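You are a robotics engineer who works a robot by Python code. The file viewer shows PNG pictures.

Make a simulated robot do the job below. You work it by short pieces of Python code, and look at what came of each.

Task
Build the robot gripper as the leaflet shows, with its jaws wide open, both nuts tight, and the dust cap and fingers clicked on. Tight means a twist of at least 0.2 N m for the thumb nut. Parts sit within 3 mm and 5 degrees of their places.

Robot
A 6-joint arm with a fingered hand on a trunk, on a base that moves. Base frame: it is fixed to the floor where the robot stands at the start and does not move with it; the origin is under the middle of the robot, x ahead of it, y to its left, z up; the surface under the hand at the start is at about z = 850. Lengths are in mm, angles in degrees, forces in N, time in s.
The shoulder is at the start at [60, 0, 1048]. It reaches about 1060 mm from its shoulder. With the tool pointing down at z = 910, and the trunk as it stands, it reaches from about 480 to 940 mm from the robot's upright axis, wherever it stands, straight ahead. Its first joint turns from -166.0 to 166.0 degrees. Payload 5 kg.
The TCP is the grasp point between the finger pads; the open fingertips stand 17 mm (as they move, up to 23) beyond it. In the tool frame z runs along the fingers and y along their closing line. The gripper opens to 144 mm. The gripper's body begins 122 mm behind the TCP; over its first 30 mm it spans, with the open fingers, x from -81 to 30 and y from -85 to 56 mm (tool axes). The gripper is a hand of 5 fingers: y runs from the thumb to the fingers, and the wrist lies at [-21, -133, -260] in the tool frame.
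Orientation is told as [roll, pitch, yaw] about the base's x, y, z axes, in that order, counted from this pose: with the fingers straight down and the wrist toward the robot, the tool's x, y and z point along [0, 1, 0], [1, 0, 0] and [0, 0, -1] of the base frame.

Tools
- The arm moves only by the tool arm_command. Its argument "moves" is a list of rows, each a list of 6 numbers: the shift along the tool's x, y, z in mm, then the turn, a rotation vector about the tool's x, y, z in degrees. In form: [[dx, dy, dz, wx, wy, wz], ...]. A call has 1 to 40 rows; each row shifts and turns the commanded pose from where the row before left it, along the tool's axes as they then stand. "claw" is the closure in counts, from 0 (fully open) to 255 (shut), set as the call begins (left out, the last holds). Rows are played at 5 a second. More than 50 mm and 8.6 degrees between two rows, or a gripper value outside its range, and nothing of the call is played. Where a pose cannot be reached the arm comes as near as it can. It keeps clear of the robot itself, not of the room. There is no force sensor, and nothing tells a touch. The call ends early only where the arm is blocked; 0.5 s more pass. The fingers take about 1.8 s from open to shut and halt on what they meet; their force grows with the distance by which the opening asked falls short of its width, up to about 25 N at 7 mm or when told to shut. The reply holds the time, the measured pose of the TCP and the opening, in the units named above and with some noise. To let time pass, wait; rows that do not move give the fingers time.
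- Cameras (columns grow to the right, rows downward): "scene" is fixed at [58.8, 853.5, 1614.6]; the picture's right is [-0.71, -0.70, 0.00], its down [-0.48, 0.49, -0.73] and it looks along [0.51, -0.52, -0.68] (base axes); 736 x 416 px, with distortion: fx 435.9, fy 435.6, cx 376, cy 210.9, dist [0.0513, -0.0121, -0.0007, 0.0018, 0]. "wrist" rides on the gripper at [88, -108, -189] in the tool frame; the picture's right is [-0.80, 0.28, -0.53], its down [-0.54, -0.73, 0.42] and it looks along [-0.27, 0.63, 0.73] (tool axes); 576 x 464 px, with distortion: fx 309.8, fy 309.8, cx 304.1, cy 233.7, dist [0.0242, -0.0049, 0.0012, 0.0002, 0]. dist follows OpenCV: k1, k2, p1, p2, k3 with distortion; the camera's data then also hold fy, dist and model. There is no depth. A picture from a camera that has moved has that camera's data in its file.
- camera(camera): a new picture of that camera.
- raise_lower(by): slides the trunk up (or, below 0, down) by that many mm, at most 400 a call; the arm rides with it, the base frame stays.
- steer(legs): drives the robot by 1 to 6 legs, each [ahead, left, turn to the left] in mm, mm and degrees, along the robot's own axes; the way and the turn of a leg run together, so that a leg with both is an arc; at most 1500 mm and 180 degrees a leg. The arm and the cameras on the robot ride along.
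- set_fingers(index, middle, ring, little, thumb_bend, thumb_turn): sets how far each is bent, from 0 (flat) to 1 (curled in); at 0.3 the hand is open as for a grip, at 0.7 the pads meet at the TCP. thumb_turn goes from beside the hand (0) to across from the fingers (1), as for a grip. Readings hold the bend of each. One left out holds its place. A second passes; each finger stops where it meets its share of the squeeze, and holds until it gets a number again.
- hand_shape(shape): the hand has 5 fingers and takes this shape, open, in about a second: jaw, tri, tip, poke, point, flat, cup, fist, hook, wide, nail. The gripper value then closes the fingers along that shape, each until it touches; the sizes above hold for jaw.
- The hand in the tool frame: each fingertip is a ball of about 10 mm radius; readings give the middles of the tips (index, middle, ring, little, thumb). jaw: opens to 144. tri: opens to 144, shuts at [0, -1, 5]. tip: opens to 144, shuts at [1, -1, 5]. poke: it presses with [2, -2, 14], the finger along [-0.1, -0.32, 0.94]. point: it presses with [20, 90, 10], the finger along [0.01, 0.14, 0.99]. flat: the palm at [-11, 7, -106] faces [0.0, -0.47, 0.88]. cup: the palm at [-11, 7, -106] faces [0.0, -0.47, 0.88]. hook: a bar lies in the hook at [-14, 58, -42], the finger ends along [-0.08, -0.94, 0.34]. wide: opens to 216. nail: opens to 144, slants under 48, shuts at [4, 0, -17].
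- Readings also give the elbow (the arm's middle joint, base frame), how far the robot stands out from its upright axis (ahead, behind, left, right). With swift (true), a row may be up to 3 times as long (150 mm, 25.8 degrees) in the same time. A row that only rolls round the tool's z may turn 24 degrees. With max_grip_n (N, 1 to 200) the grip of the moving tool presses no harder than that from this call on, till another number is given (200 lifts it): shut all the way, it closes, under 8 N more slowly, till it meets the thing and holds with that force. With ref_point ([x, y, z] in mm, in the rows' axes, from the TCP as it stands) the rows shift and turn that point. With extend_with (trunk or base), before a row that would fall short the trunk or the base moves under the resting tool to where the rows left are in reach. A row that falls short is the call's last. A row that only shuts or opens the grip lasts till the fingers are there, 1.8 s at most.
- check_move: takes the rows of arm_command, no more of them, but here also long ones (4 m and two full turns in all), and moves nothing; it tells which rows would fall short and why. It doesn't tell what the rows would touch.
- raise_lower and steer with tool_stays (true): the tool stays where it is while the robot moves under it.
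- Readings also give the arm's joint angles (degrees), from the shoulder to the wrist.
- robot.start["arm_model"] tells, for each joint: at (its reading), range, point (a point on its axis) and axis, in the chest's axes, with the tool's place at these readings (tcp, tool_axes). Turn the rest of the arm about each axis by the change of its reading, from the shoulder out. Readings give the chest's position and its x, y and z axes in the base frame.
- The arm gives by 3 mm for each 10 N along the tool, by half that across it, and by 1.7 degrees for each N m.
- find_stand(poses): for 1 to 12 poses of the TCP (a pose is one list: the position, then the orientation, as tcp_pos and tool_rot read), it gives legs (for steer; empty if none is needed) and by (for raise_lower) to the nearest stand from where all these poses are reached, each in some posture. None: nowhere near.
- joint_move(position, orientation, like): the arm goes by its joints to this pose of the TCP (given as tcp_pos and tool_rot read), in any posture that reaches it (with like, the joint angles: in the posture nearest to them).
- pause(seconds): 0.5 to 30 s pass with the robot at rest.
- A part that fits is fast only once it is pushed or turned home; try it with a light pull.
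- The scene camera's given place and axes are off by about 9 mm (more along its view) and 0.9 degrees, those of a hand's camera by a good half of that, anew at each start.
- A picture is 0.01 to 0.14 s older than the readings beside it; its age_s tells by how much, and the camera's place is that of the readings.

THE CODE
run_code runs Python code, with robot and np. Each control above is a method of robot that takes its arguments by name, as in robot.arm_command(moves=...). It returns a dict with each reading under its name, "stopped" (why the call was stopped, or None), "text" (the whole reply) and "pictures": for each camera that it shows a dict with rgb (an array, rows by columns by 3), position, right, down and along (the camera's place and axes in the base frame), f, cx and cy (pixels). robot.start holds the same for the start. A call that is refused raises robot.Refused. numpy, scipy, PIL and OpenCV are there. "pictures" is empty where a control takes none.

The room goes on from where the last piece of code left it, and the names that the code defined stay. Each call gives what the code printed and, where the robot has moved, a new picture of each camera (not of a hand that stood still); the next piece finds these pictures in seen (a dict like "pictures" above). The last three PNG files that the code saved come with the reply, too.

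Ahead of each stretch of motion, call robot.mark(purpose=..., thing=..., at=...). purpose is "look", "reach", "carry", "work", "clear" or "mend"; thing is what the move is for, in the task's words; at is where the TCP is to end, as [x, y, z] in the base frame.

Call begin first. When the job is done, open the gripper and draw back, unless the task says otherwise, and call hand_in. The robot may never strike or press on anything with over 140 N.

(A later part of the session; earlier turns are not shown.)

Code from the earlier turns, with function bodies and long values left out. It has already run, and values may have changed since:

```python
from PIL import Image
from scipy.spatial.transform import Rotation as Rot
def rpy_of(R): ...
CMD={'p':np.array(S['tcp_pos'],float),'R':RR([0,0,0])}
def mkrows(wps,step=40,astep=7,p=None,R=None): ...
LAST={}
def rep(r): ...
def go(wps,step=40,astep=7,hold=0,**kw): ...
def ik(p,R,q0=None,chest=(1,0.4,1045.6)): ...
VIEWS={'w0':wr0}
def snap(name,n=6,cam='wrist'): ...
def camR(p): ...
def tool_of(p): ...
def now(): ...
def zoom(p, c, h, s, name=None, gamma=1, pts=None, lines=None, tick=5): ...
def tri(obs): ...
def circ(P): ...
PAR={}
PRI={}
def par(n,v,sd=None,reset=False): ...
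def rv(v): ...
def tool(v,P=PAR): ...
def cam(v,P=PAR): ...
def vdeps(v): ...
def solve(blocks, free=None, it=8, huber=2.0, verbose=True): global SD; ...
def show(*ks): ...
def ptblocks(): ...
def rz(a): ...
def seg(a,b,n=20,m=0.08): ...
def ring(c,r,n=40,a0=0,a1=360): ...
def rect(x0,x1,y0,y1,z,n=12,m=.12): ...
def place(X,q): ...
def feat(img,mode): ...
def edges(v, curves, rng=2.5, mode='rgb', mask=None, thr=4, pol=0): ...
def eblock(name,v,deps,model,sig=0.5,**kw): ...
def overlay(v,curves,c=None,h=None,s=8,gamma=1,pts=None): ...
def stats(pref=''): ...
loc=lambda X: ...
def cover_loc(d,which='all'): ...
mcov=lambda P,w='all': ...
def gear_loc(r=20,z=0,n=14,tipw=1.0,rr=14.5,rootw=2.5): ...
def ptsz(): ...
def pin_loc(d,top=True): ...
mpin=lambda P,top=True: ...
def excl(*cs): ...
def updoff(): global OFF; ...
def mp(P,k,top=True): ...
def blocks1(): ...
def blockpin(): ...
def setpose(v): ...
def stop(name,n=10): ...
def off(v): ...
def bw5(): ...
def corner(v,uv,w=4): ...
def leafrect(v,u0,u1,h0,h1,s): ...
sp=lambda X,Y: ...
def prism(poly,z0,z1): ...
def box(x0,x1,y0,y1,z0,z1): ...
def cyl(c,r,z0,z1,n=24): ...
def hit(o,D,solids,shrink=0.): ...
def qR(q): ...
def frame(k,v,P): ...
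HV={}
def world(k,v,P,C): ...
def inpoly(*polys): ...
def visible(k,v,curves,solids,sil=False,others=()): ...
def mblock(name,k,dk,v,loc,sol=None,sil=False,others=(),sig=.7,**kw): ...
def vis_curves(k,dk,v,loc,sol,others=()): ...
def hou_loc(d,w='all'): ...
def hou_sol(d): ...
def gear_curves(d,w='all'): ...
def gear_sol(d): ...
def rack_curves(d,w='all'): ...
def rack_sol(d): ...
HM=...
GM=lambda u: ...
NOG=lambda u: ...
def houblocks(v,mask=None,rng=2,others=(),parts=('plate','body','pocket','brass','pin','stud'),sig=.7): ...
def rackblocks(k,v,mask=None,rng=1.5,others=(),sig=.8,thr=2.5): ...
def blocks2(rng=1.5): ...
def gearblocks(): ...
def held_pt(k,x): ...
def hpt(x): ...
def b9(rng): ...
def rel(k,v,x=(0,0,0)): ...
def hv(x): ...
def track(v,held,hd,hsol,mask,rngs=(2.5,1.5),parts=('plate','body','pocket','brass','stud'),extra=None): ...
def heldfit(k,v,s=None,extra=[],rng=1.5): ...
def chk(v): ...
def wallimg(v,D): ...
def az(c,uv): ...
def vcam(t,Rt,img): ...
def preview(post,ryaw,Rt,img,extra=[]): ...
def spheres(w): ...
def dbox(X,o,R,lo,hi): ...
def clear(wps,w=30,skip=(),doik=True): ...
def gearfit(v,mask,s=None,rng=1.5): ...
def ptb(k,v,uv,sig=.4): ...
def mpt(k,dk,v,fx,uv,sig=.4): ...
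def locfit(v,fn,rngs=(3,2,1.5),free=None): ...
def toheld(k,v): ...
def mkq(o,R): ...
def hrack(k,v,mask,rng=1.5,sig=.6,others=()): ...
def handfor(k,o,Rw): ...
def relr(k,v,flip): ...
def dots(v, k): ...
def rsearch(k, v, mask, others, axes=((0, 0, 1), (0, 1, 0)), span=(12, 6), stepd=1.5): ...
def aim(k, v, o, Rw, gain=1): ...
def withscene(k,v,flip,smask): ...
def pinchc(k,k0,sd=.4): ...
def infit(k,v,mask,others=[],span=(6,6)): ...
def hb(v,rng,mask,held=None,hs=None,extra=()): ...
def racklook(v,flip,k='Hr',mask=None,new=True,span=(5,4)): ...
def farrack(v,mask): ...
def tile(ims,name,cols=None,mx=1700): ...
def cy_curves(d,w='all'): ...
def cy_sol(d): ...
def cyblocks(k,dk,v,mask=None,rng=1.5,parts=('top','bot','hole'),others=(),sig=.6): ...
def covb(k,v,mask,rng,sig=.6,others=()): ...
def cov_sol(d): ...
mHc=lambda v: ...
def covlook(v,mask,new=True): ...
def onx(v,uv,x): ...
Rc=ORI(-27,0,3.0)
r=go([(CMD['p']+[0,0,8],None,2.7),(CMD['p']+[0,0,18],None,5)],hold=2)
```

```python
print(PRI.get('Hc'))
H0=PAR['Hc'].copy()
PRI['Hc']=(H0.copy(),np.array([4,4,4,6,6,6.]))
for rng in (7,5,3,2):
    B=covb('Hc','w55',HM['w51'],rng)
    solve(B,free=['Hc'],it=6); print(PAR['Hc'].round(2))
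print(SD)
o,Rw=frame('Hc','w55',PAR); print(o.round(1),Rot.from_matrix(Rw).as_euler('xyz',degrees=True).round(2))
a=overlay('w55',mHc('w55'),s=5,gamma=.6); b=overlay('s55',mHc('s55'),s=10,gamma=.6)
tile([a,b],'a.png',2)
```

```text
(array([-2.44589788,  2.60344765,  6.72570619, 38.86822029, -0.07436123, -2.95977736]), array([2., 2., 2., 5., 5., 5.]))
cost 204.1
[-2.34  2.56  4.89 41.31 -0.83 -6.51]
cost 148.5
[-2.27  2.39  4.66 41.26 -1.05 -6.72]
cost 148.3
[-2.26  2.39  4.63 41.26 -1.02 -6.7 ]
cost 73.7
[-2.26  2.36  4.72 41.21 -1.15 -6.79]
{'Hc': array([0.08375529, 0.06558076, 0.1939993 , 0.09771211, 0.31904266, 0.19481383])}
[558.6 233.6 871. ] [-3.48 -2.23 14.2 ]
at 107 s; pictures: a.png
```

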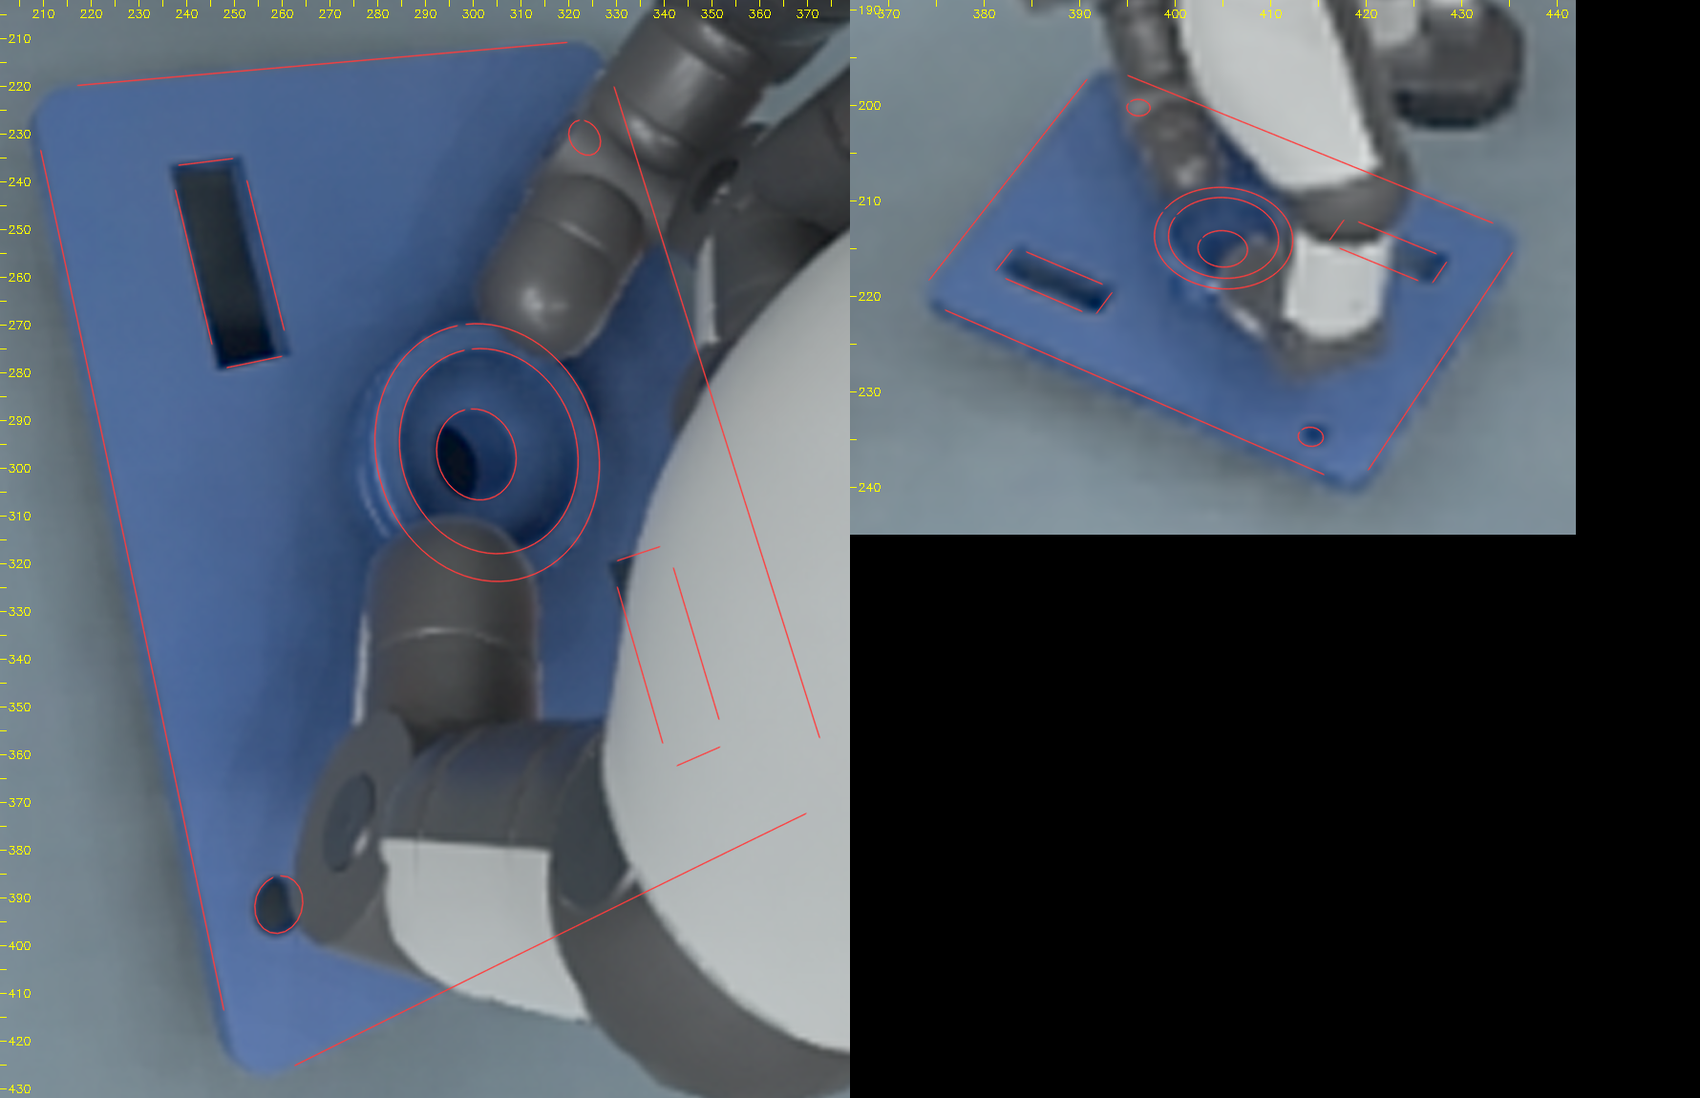

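```python
r=robot.pause(seconds=2.0); rep(r); LAST['r']=r
stop('w56')
H55=PAR['Hc'].copy()
for rng in (3,2):
    B=covb('Hc','w56',HM['w51'],rng); solve(B,free=['Hc'],it=5)
print(H55.round(2),PAR['Hc'].round(2))
print(LAST['r']['joint angles'])
```

```text
t 108.5 stop None tcp [558.0, 230.1, 867.2] [0.1, 2.9, -27.1] cmd [558.1 231.2 864.5] [  0.   3. -27.] w 26.2 J [-34.9, 15.4, 0.0, 116.3, -60.9, 48.4, 84.6]
w56 t [559.35 230.49 866.05] [ -0.02   2.83 -27.11] read-cmd [-0.1 -1.1  2.7] cam-cmd [ 1.3 -0.   1.9] tips [2.0, 22.2, -15.9] [3.1, -27.4, -15.9]
cost 140.3
cost 49.1
[-2.26  2.36  4.72 41.21 -1.15 -6.79] [-2.18  2.82  4.52 39.77 -1.04 -7.21]
[-34.9, 15.4, 0.0, 116.3, -60.9, 48.4, 84.6]
at 109 s; pictures: scene, wrist
```

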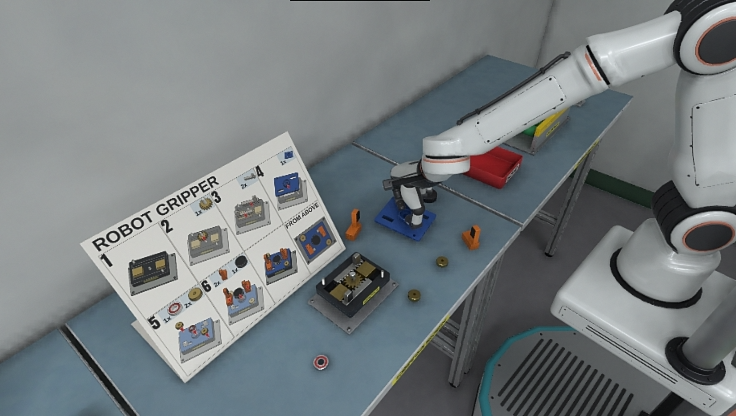

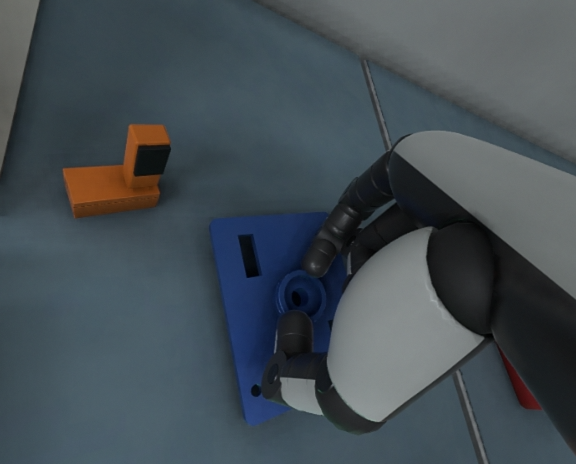

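```python
r=robot.pause(seconds=2.0); rep(r); LAST['r']=r
stop('w57')
H56=PAR['Hc'].copy()
for rng in (3,2):
    B=covb('Hc','w57',HM['w51'],rng); solve(B,free=['Hc'],it=5)
print(H56.round(2),PAR['Hc'].round(2))
tile([zoom(VIEWS[v],(300,300),60,5,gamma=.6) for v in('w55','w56','w57')],'a.png',3)
```

```text
t 110.5 stop None tcp [558.0, 230.1, 867.1] [0.1, 2.9, -27.1] cmd [558.1 231.2 864.5] [  0.   3. -27.] w 26.1 J [-34.9, 15.4, 0.0, 116.3, -60.9, 48.4, 84.6]
w57 t [559.34 230.49 866.02] [ -0.02   2.83 -27.11] read-cmd [-0.1 -1.1  2.6] cam-cmd [ 1.3 -0.   1.9] tips [2.0, 22.2, -15.9] [3.1, -27.4, -15.9]
cost 145.2
cost 65.5
[-2.18  2.82  4.52 39.77 -1.04 -7.21] [-2.21  2.84  4.5  39.78 -0.99 -7.22]
at 111 s; pictures: scene, wrist, a.png
```

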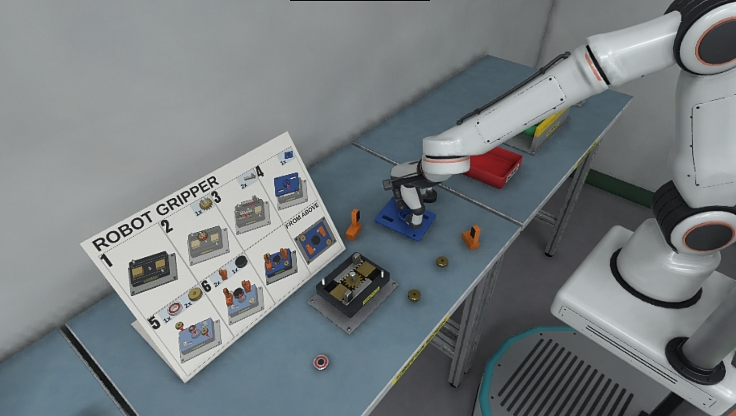

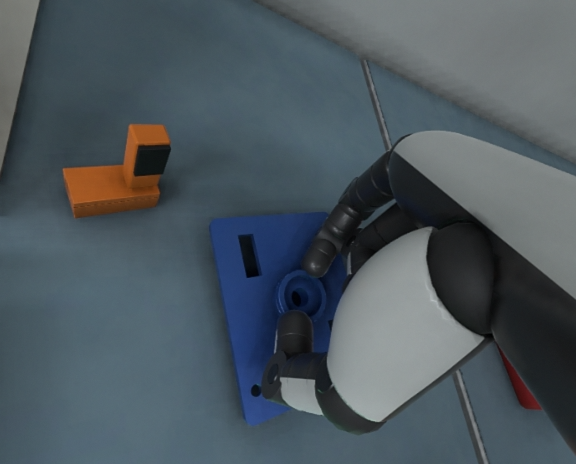

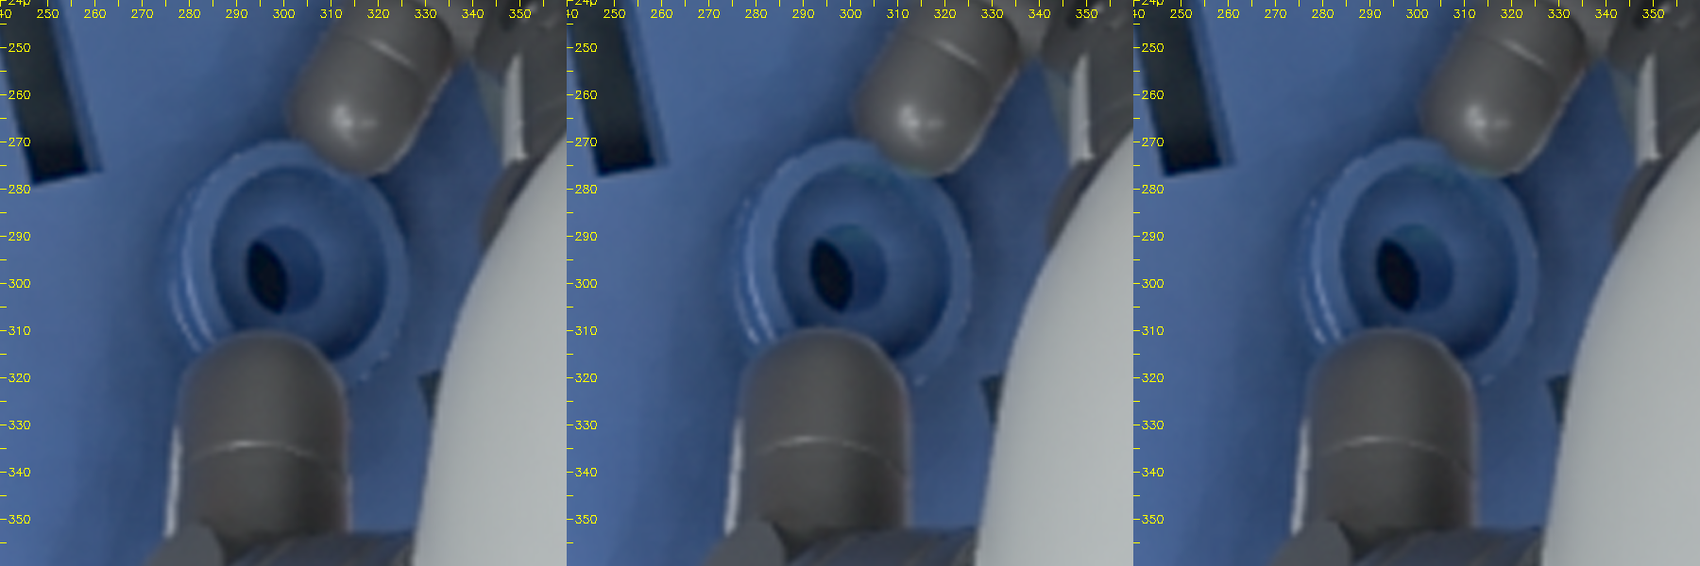

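```python
Rc=rz(PAR['hou'][3]+180); oc=np.r_[PAR['hou'][:2],940.]
p,R=aim('Hc','w57',oc,Rc); print(p.round(1),rpy_of(R).round(2))
Rm=Rot.from_matrix(CMD['R'])
from scipy.spatial.transform import Slerp
def mid(Ra,Rb,f): return Slerp([0,1],Rot.from_matrix([Ra,Rb]))(f).as_matrix()
wps=[([557,236,900],mid(CMD['R'],R,.05),12),([548,270,938],mid(CMD['R'],R,.25),18),([510,410,944],mid(CMD['R'],R,.8),22),(p,R,16)]
clear(wps); print(len(mkrows(wps,20,5)[0]))
print(robot.check_move(moves=mkrows(wps,20,5)[0])['text'][:400])
```

```text
[493.8 473.6 933.7] [ 1.03  7.39 54.5 ]
{'leaf': (65, 8, [494.0, 474.0, 934.0]), 'fA': (32, 0, [539.0, 305.0, 939.0]), 'fB': (71, 5, [558.0, 233.0, 876.0]), 'hou': (13, 0, [494.0, 474.0, 934.0]), 'wall': (299, 2, [557.0, 236.0, 900.0]), 'table': (6, 0, [558.0, 233.0, 876.0])} ikerr 0.0
qmin [-44.   8.   0.  96. -60.  36. -28.] qmax [-35.  21.   0. 116.   1.  49.  81.] maxstep [1. 2. 0. 2. 5. 2. 9.]
21
every row is in reach
fingertips at the last pose, as now bent (base frame): [[505.0, 494.0, 949.0], [509.0, 472.0, 1019.0], [528.0, 456.0, 1028.0], [541.0, 447.0, 1035.0], [477.0, 455.0, 957.0]]
at 111 s; pictures: scene, wrist
```

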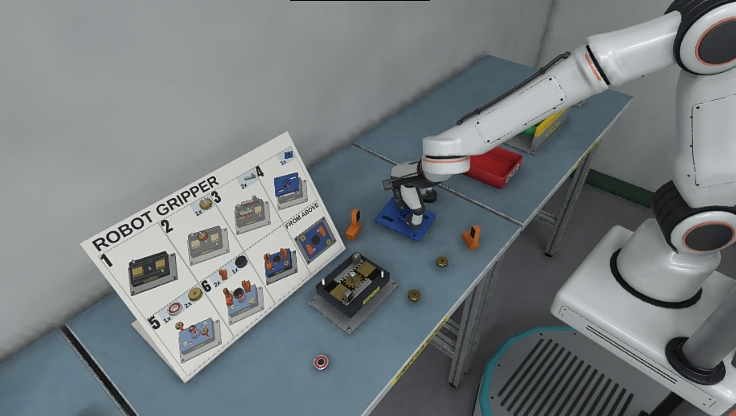

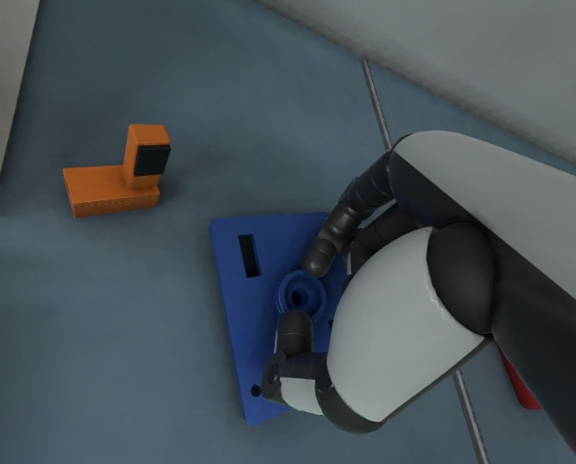

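```python
robot.mark(purpose='carry',thing='cover',at=[493.8,473.6,897.0])
go(wps,20,5)
stop('w58'); snap('s58',8,'scene'); HV['s58']='w58'
a=overlay('w58',mHc('w58'),s=5,gamma=.6); b=overlay('s58',mHc('s58'),h=(50,45),s=10,gamma=.6)
tile([a,b],'a.png',2)
```

```text
t 115.2 stop None tcp [494.2, 470.9, 936.6] [1.1, 7.7, 54.4] cmd [493.8 473.6 933.7] [ 1.   7.4 54.5] w 25.4 J [-43.3, 21.0, 0.0, 95.9, 0.7, 40.3, -28.7]
w58 t [495.7  471.79 935.71] [ 0.97  7.62 54.37] read-cmd [ 0.4 -2.7  2.9] cam-cmd [ 2.8 -1.8  3.1] tips [2.4, 22.5, -15.8] [2.6, -27.6, -17.3]
at 115 s; pictures: scene, wrist, a.png
```

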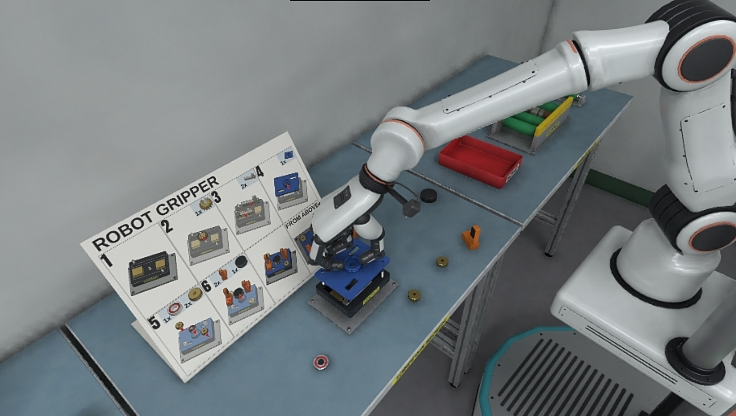

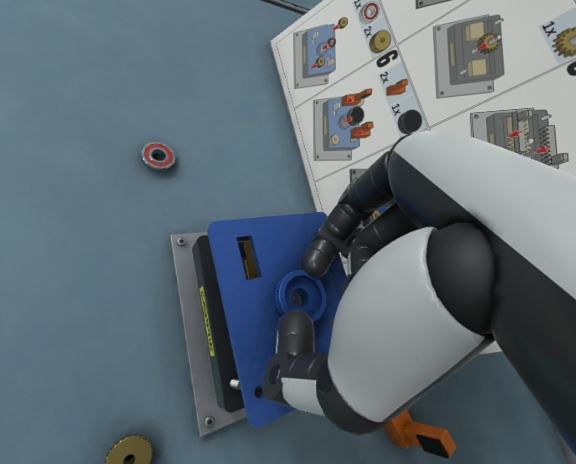

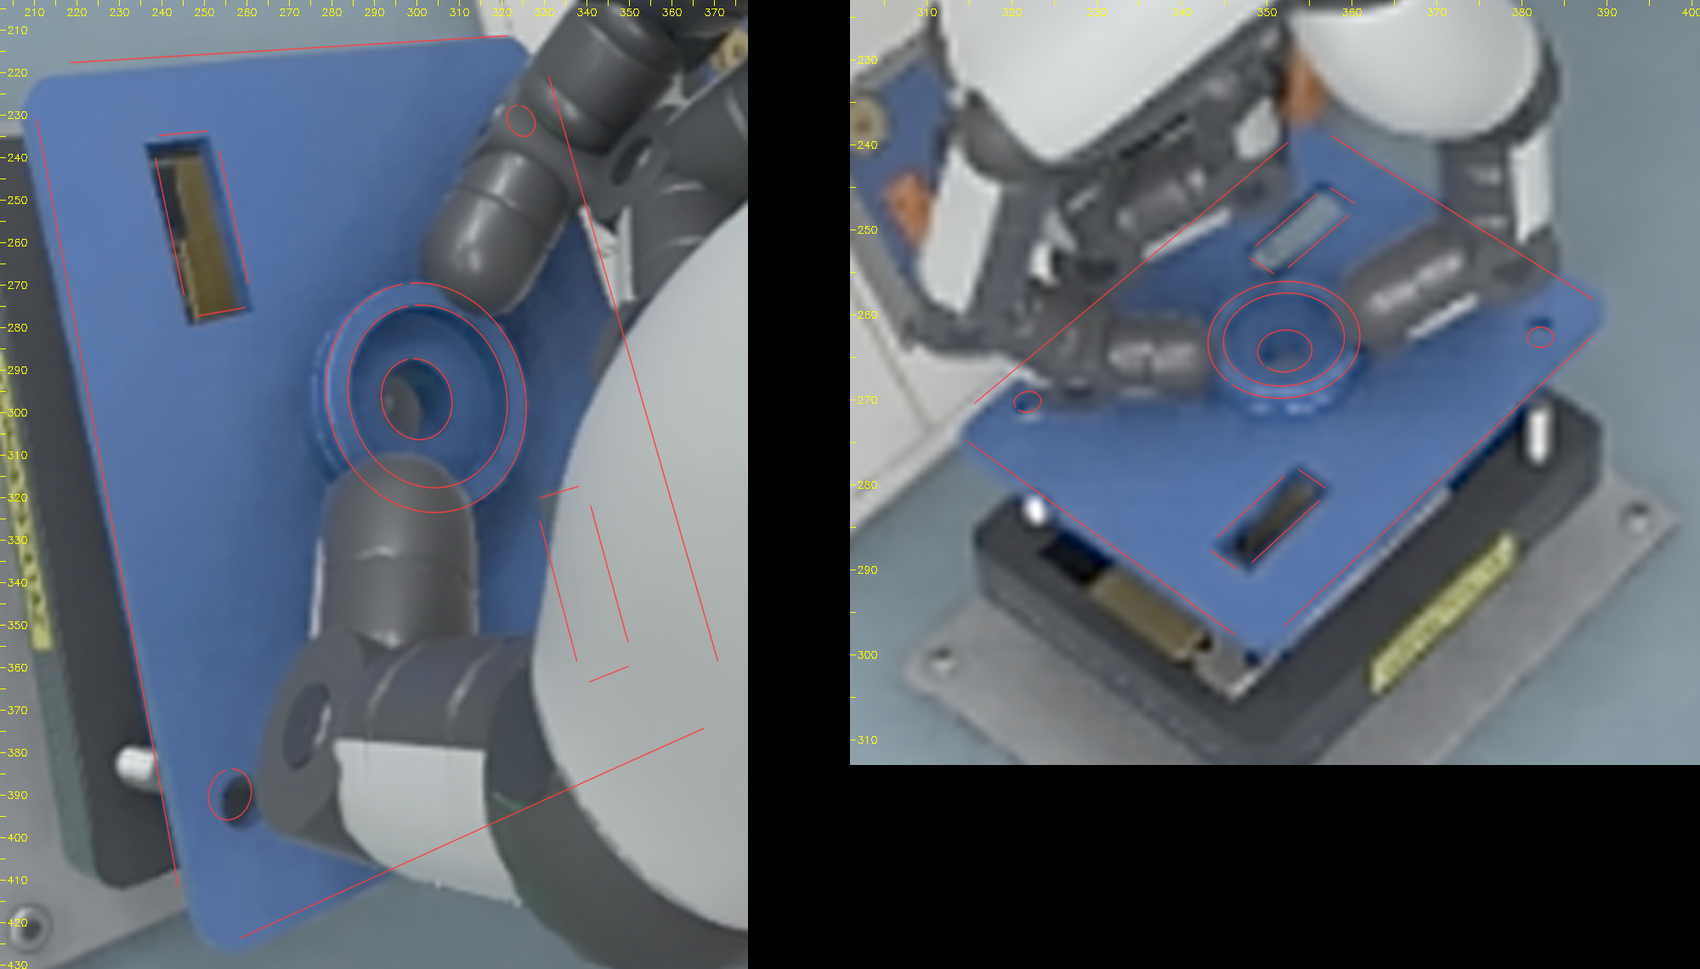

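```python
def cov_full(d): return [cyl((0,0),d[9],0,d[11],36),box(-d[0],d[0],-d[1],d[1],-4,0)]
def relc(k,v,flip=180):
    o,Rw=frame(k,v,PAR); Rh_=rz(PAR['hou'][3]); e=Rh_.T@(o-PAR['hou'][:3]); ang=Rot.from_matrix(Rh_.T@Rw@rz(-flip)).as_euler('xyz',degrees=True)
    return np.r_[e,ang].round(2)
def covfit(v,s=None,mask=None,rngs=(4,2.5,1.5),extra=('brg','nut1')):
    mask=mask or HM['w51']
    PRI['Hc']=(PAR['Hc'].copy(),np.array([2,2,2,4,4,4.]))
    oth=[('Hc',cov_full)]
    for rng in rngs:
        B=covb('Hc',v,mask,rng)
        oth=[('Hc',cov_full(PAR['covd']))]
        B+=houblocks(v,mask,min(rng,2.5),oth,('plate','body','stud'))
        for k in extra:
            B+=cyblocks(k,{'brg':'brgd','nut1':'nutd','nut2':'nutd'}[k],v,mask,min(rng,2),('top','hole','red') if k=='brg' else ('top','hole'))
        solve(B,free=['Hc','d_'+v],it=5,verbose=False)
    print(v,'Hc',PAR['Hc'].round(2),'d',PAR['d_'+v].round(2),'rel',relc('Hc',v))
    return B
B58=covfit('w58')
print(SD)
C=mHc('w58')+world('hou','w58',PAR,hou_loc(PAR['houd'],'plate')+hou_loc(PAR['houd'],'body')+hou_loc(PAR['houd'],'stud'))+world('brg','w58',PAR,cy_curves(PAR['brgd'],'top'))+world('nut1','w58',PAR,cy_curves(PAR['nutd'],'top'))
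a=overlay('w58',C,c=(230,298),h=(130,165),s=4,gamma=.6)
C=mHc('s58')+world('hou','s58',PAR,hou_loc(PAR['houd'],'plate')+hou_loc(PAR['houd'],'body')+hou_loc(PAR['houd'],'stud'))
b=overlay('s58',C,h=(50,55),s=9,gamma=.6)
tile([a,b],'a.png',2)
```

```text
w58 Hc [-3.13  2.86  5.64 40.2  -3.7  -7.03] d [ 0.21 -0.87 -0.74  0.01 -0.02 -0.03] rel [ 2.61  0.27 41.64  1.73 -2.21  0.54]
{'Hc': array([0.08285575, 0.06700854, 0.19902166, 0.09666141, 0.31555492, 0.20305776]), 'd_w58': array([0.07880327, 0.10913421, 0.16467803, 0.05463213, 0.05644094, 0.01904225])}
at 115 s; pictures: a.png
```

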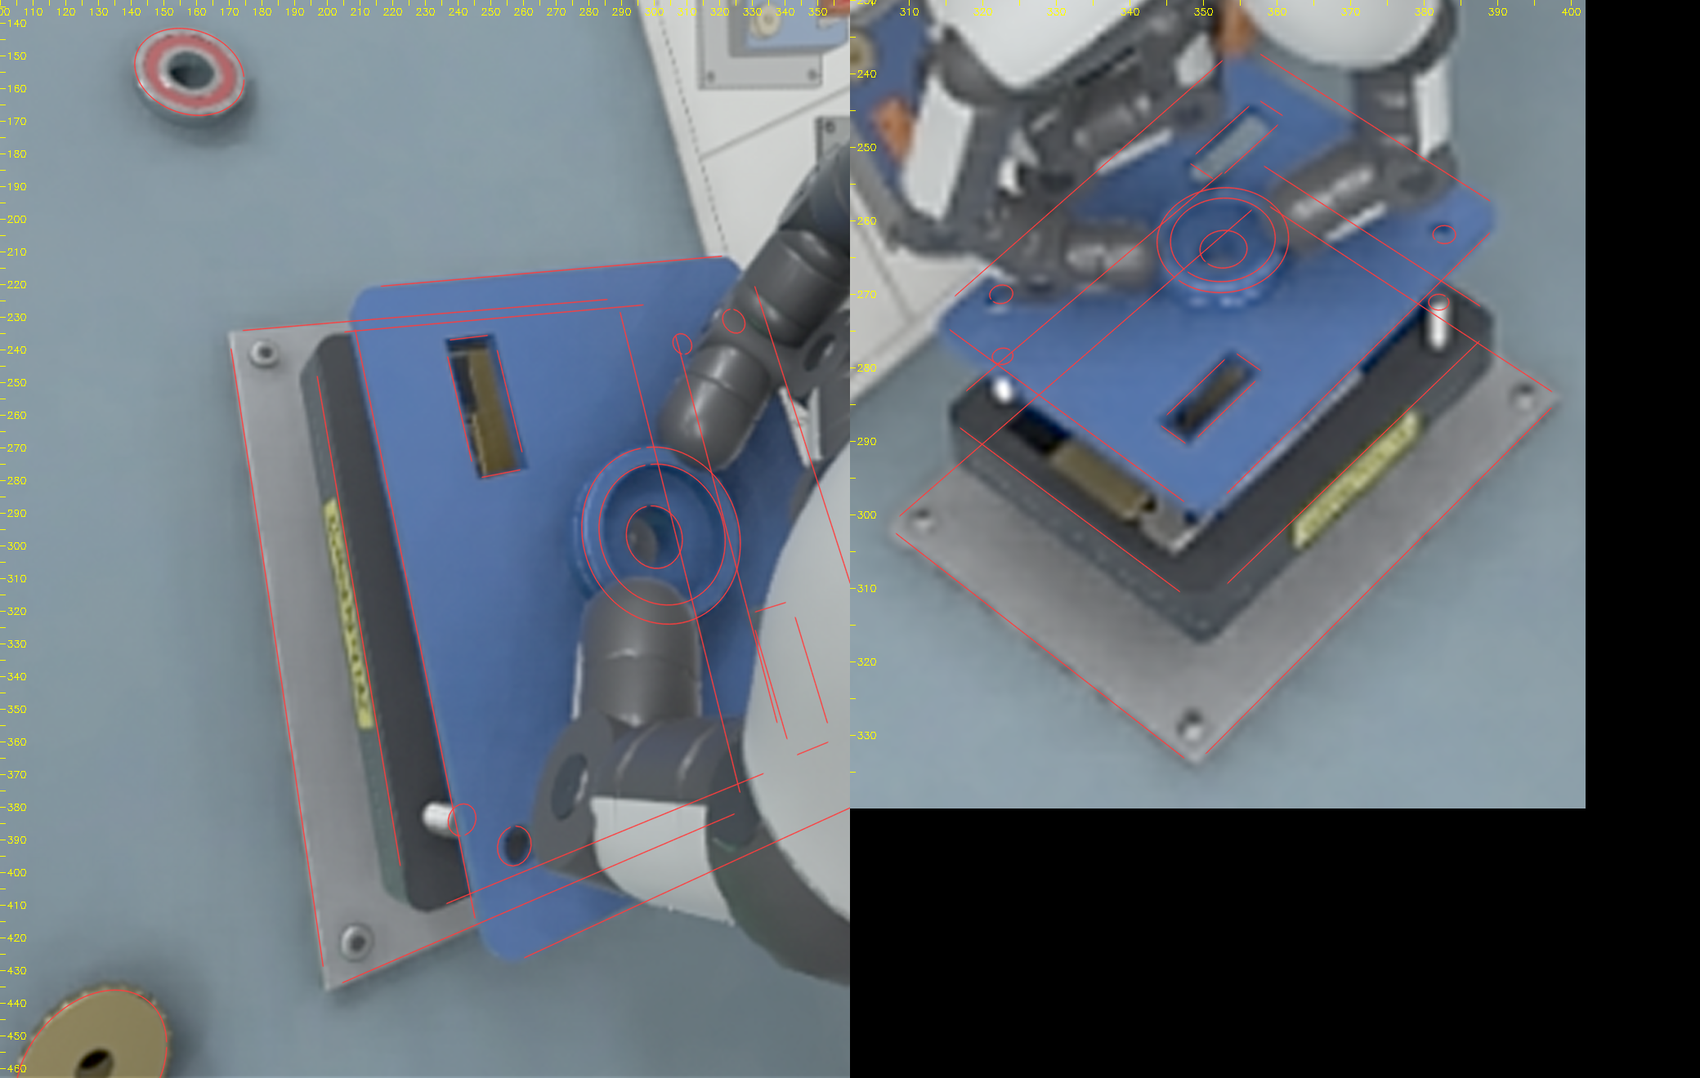

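```python
Rc=rz(PAR['hou'][3]+180)
p,R=aim('Hc','w58',hpt([-0.4,-0.3,30.5]),Rc); print(p.round(1),rpy_of(R).round(2))
go([(p,R,6)],hold=1)
stop('w59'); snap('s59',8,'scene'); HV['s59']='w59'
B59=covfit('w59')
def covshow(v,s):
    H=lambda v:world('hou',v,PAR,hou_loc(PAR['houd'],'plate')+hou_loc(PAR['houd'],'body')+hou_loc(PAR['houd'],'stud')+rect(-49.2,-35.2,-32.2,-22.2,23.4,8)+rect(33.6,47.6,21.95,31.95,23.4,8)+[ring((0,0,21.6),5,24)])
    a=overlay(v,mHc(v)+H(v),c=(255,320),h=(90,120),s=5,gamma=.6)
    b=overlay(s,mHc(s)+H(s),c=(352,283),h=(45,45),s=11,gamma=.6)
    tile([a,b],'a.png',2)
    tile([zoom(VIEWS[v],(255,320),(90,120),5,gamma=.6),zoom(VIEWS[s],(352,283),(45,45),11,gamma=.6)],'b.png',2)
covshow('w59','s59')
```

```text
[492.9 476.7 922.5] [ 3.79  6.81 54.26]
t 116.2 stop None tcp [492.8, 475.8, 926.1] [3.7, 7.0, 54.2] cmd [492.9 476.7 922.5] [ 3.8  6.8 54.3] w 25.4 J [-42.4, 21.9, 0.0, 96.7, 6.4, 38.6, -31.8]
w59 t [494.93 475.47 924.51] [ 3.7   6.69 54.25] read-cmd [-0.1 -0.9  3.6] cam-cmd [ 3.9 -2.   2.5] tips [2.4, 22.5, -15.8] [2.6, -27.6, -17.3]
w59 Hc [-3.1   2.88  5.75 40.14 -4.07 -6.94] d [ 0.34 -0.7  -0.51  0.04 -0.02 -0.01] rel [-1.07  0.08 30.87  0.48 -0.03  0.08]
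at 116 s; pictures: scene, wrist, a.png, b.png
```

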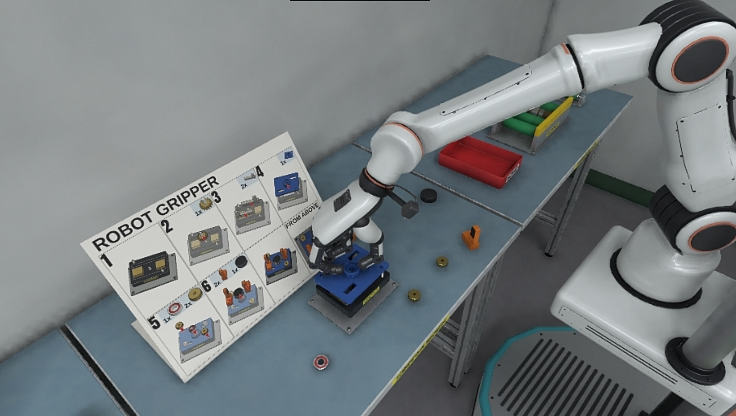

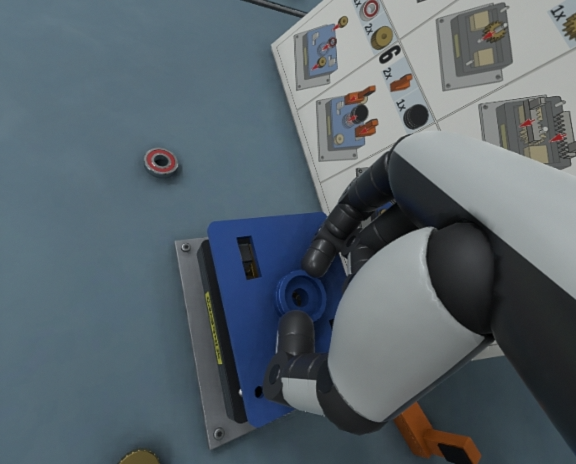

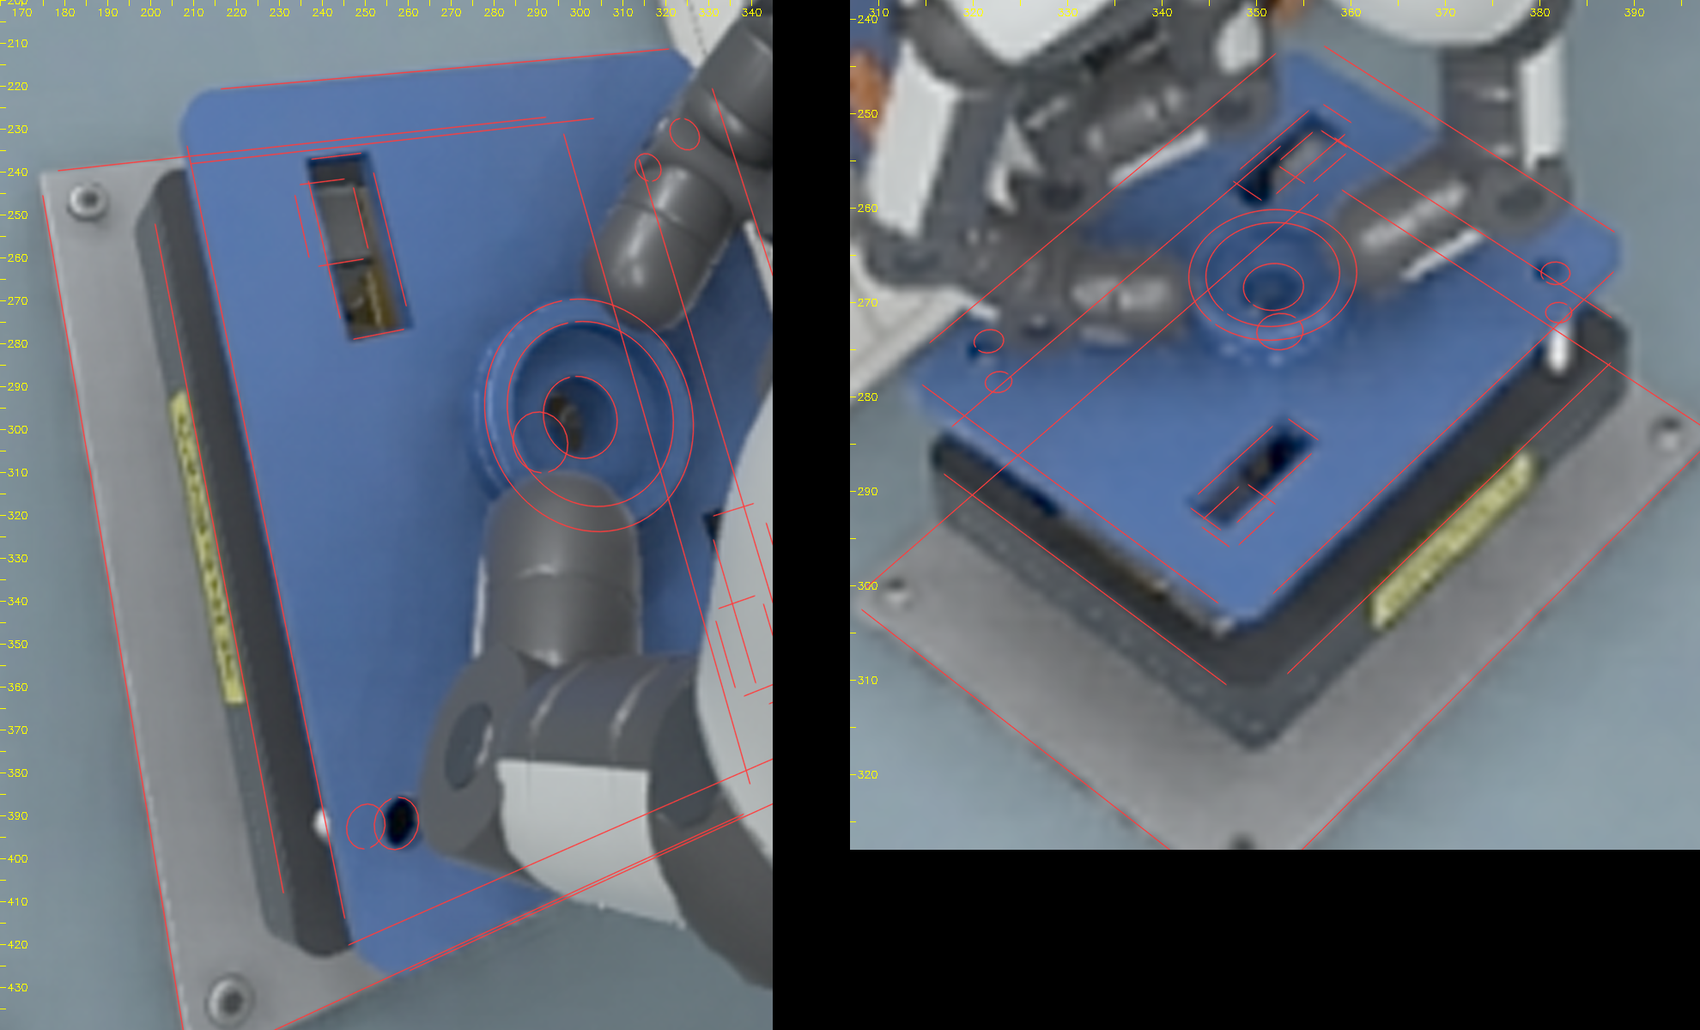

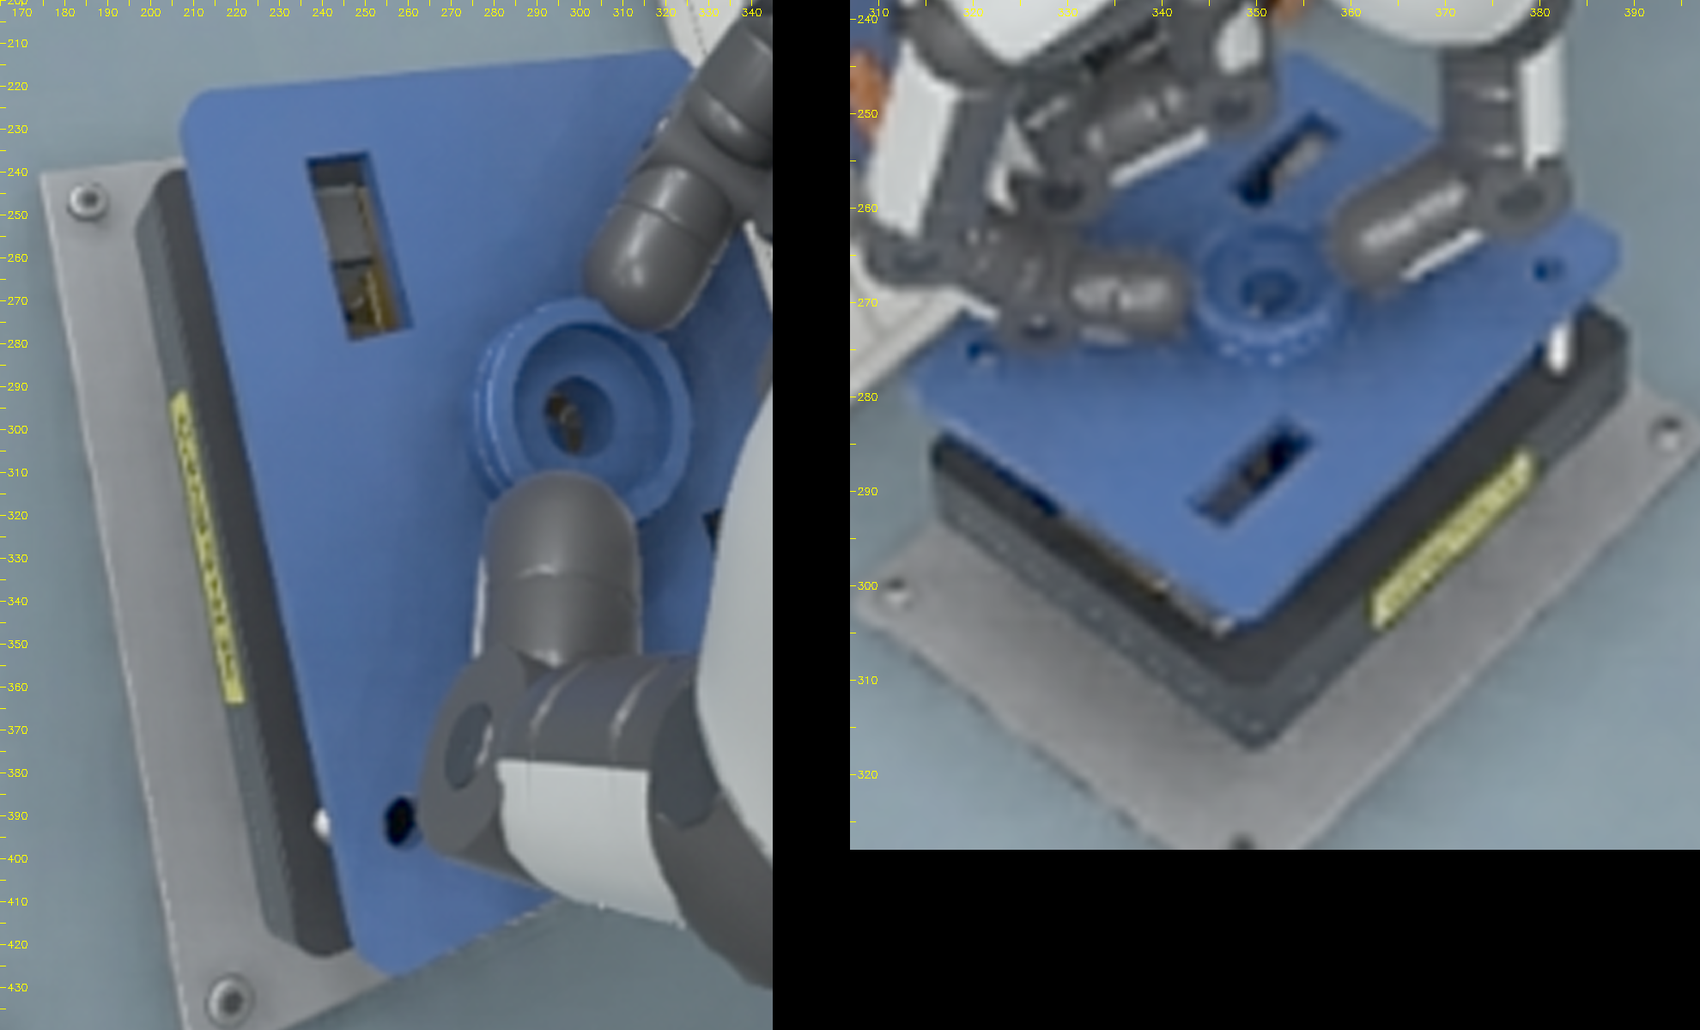

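```python
s='s59'
a=zoom(VIEWS[s],(352,275),(45,35),18,gamma=.7)
Image.fromarray(a).save('a.png')
b=zoom(VIEWS['w59'],(250,258),(25,30),16,gamma=.6)
c=overlay('w59',mHc('w59')+world('hou','w59',PAR,rect(-49.2,-35.2,-32.2,-22.2,23.4,8)),c=(250,258),h=(25,30),s=16,gamma=.6)
tile([b,c],'b.png',2)
```

```text
at 116 s; pictures: a.png, b.png
```

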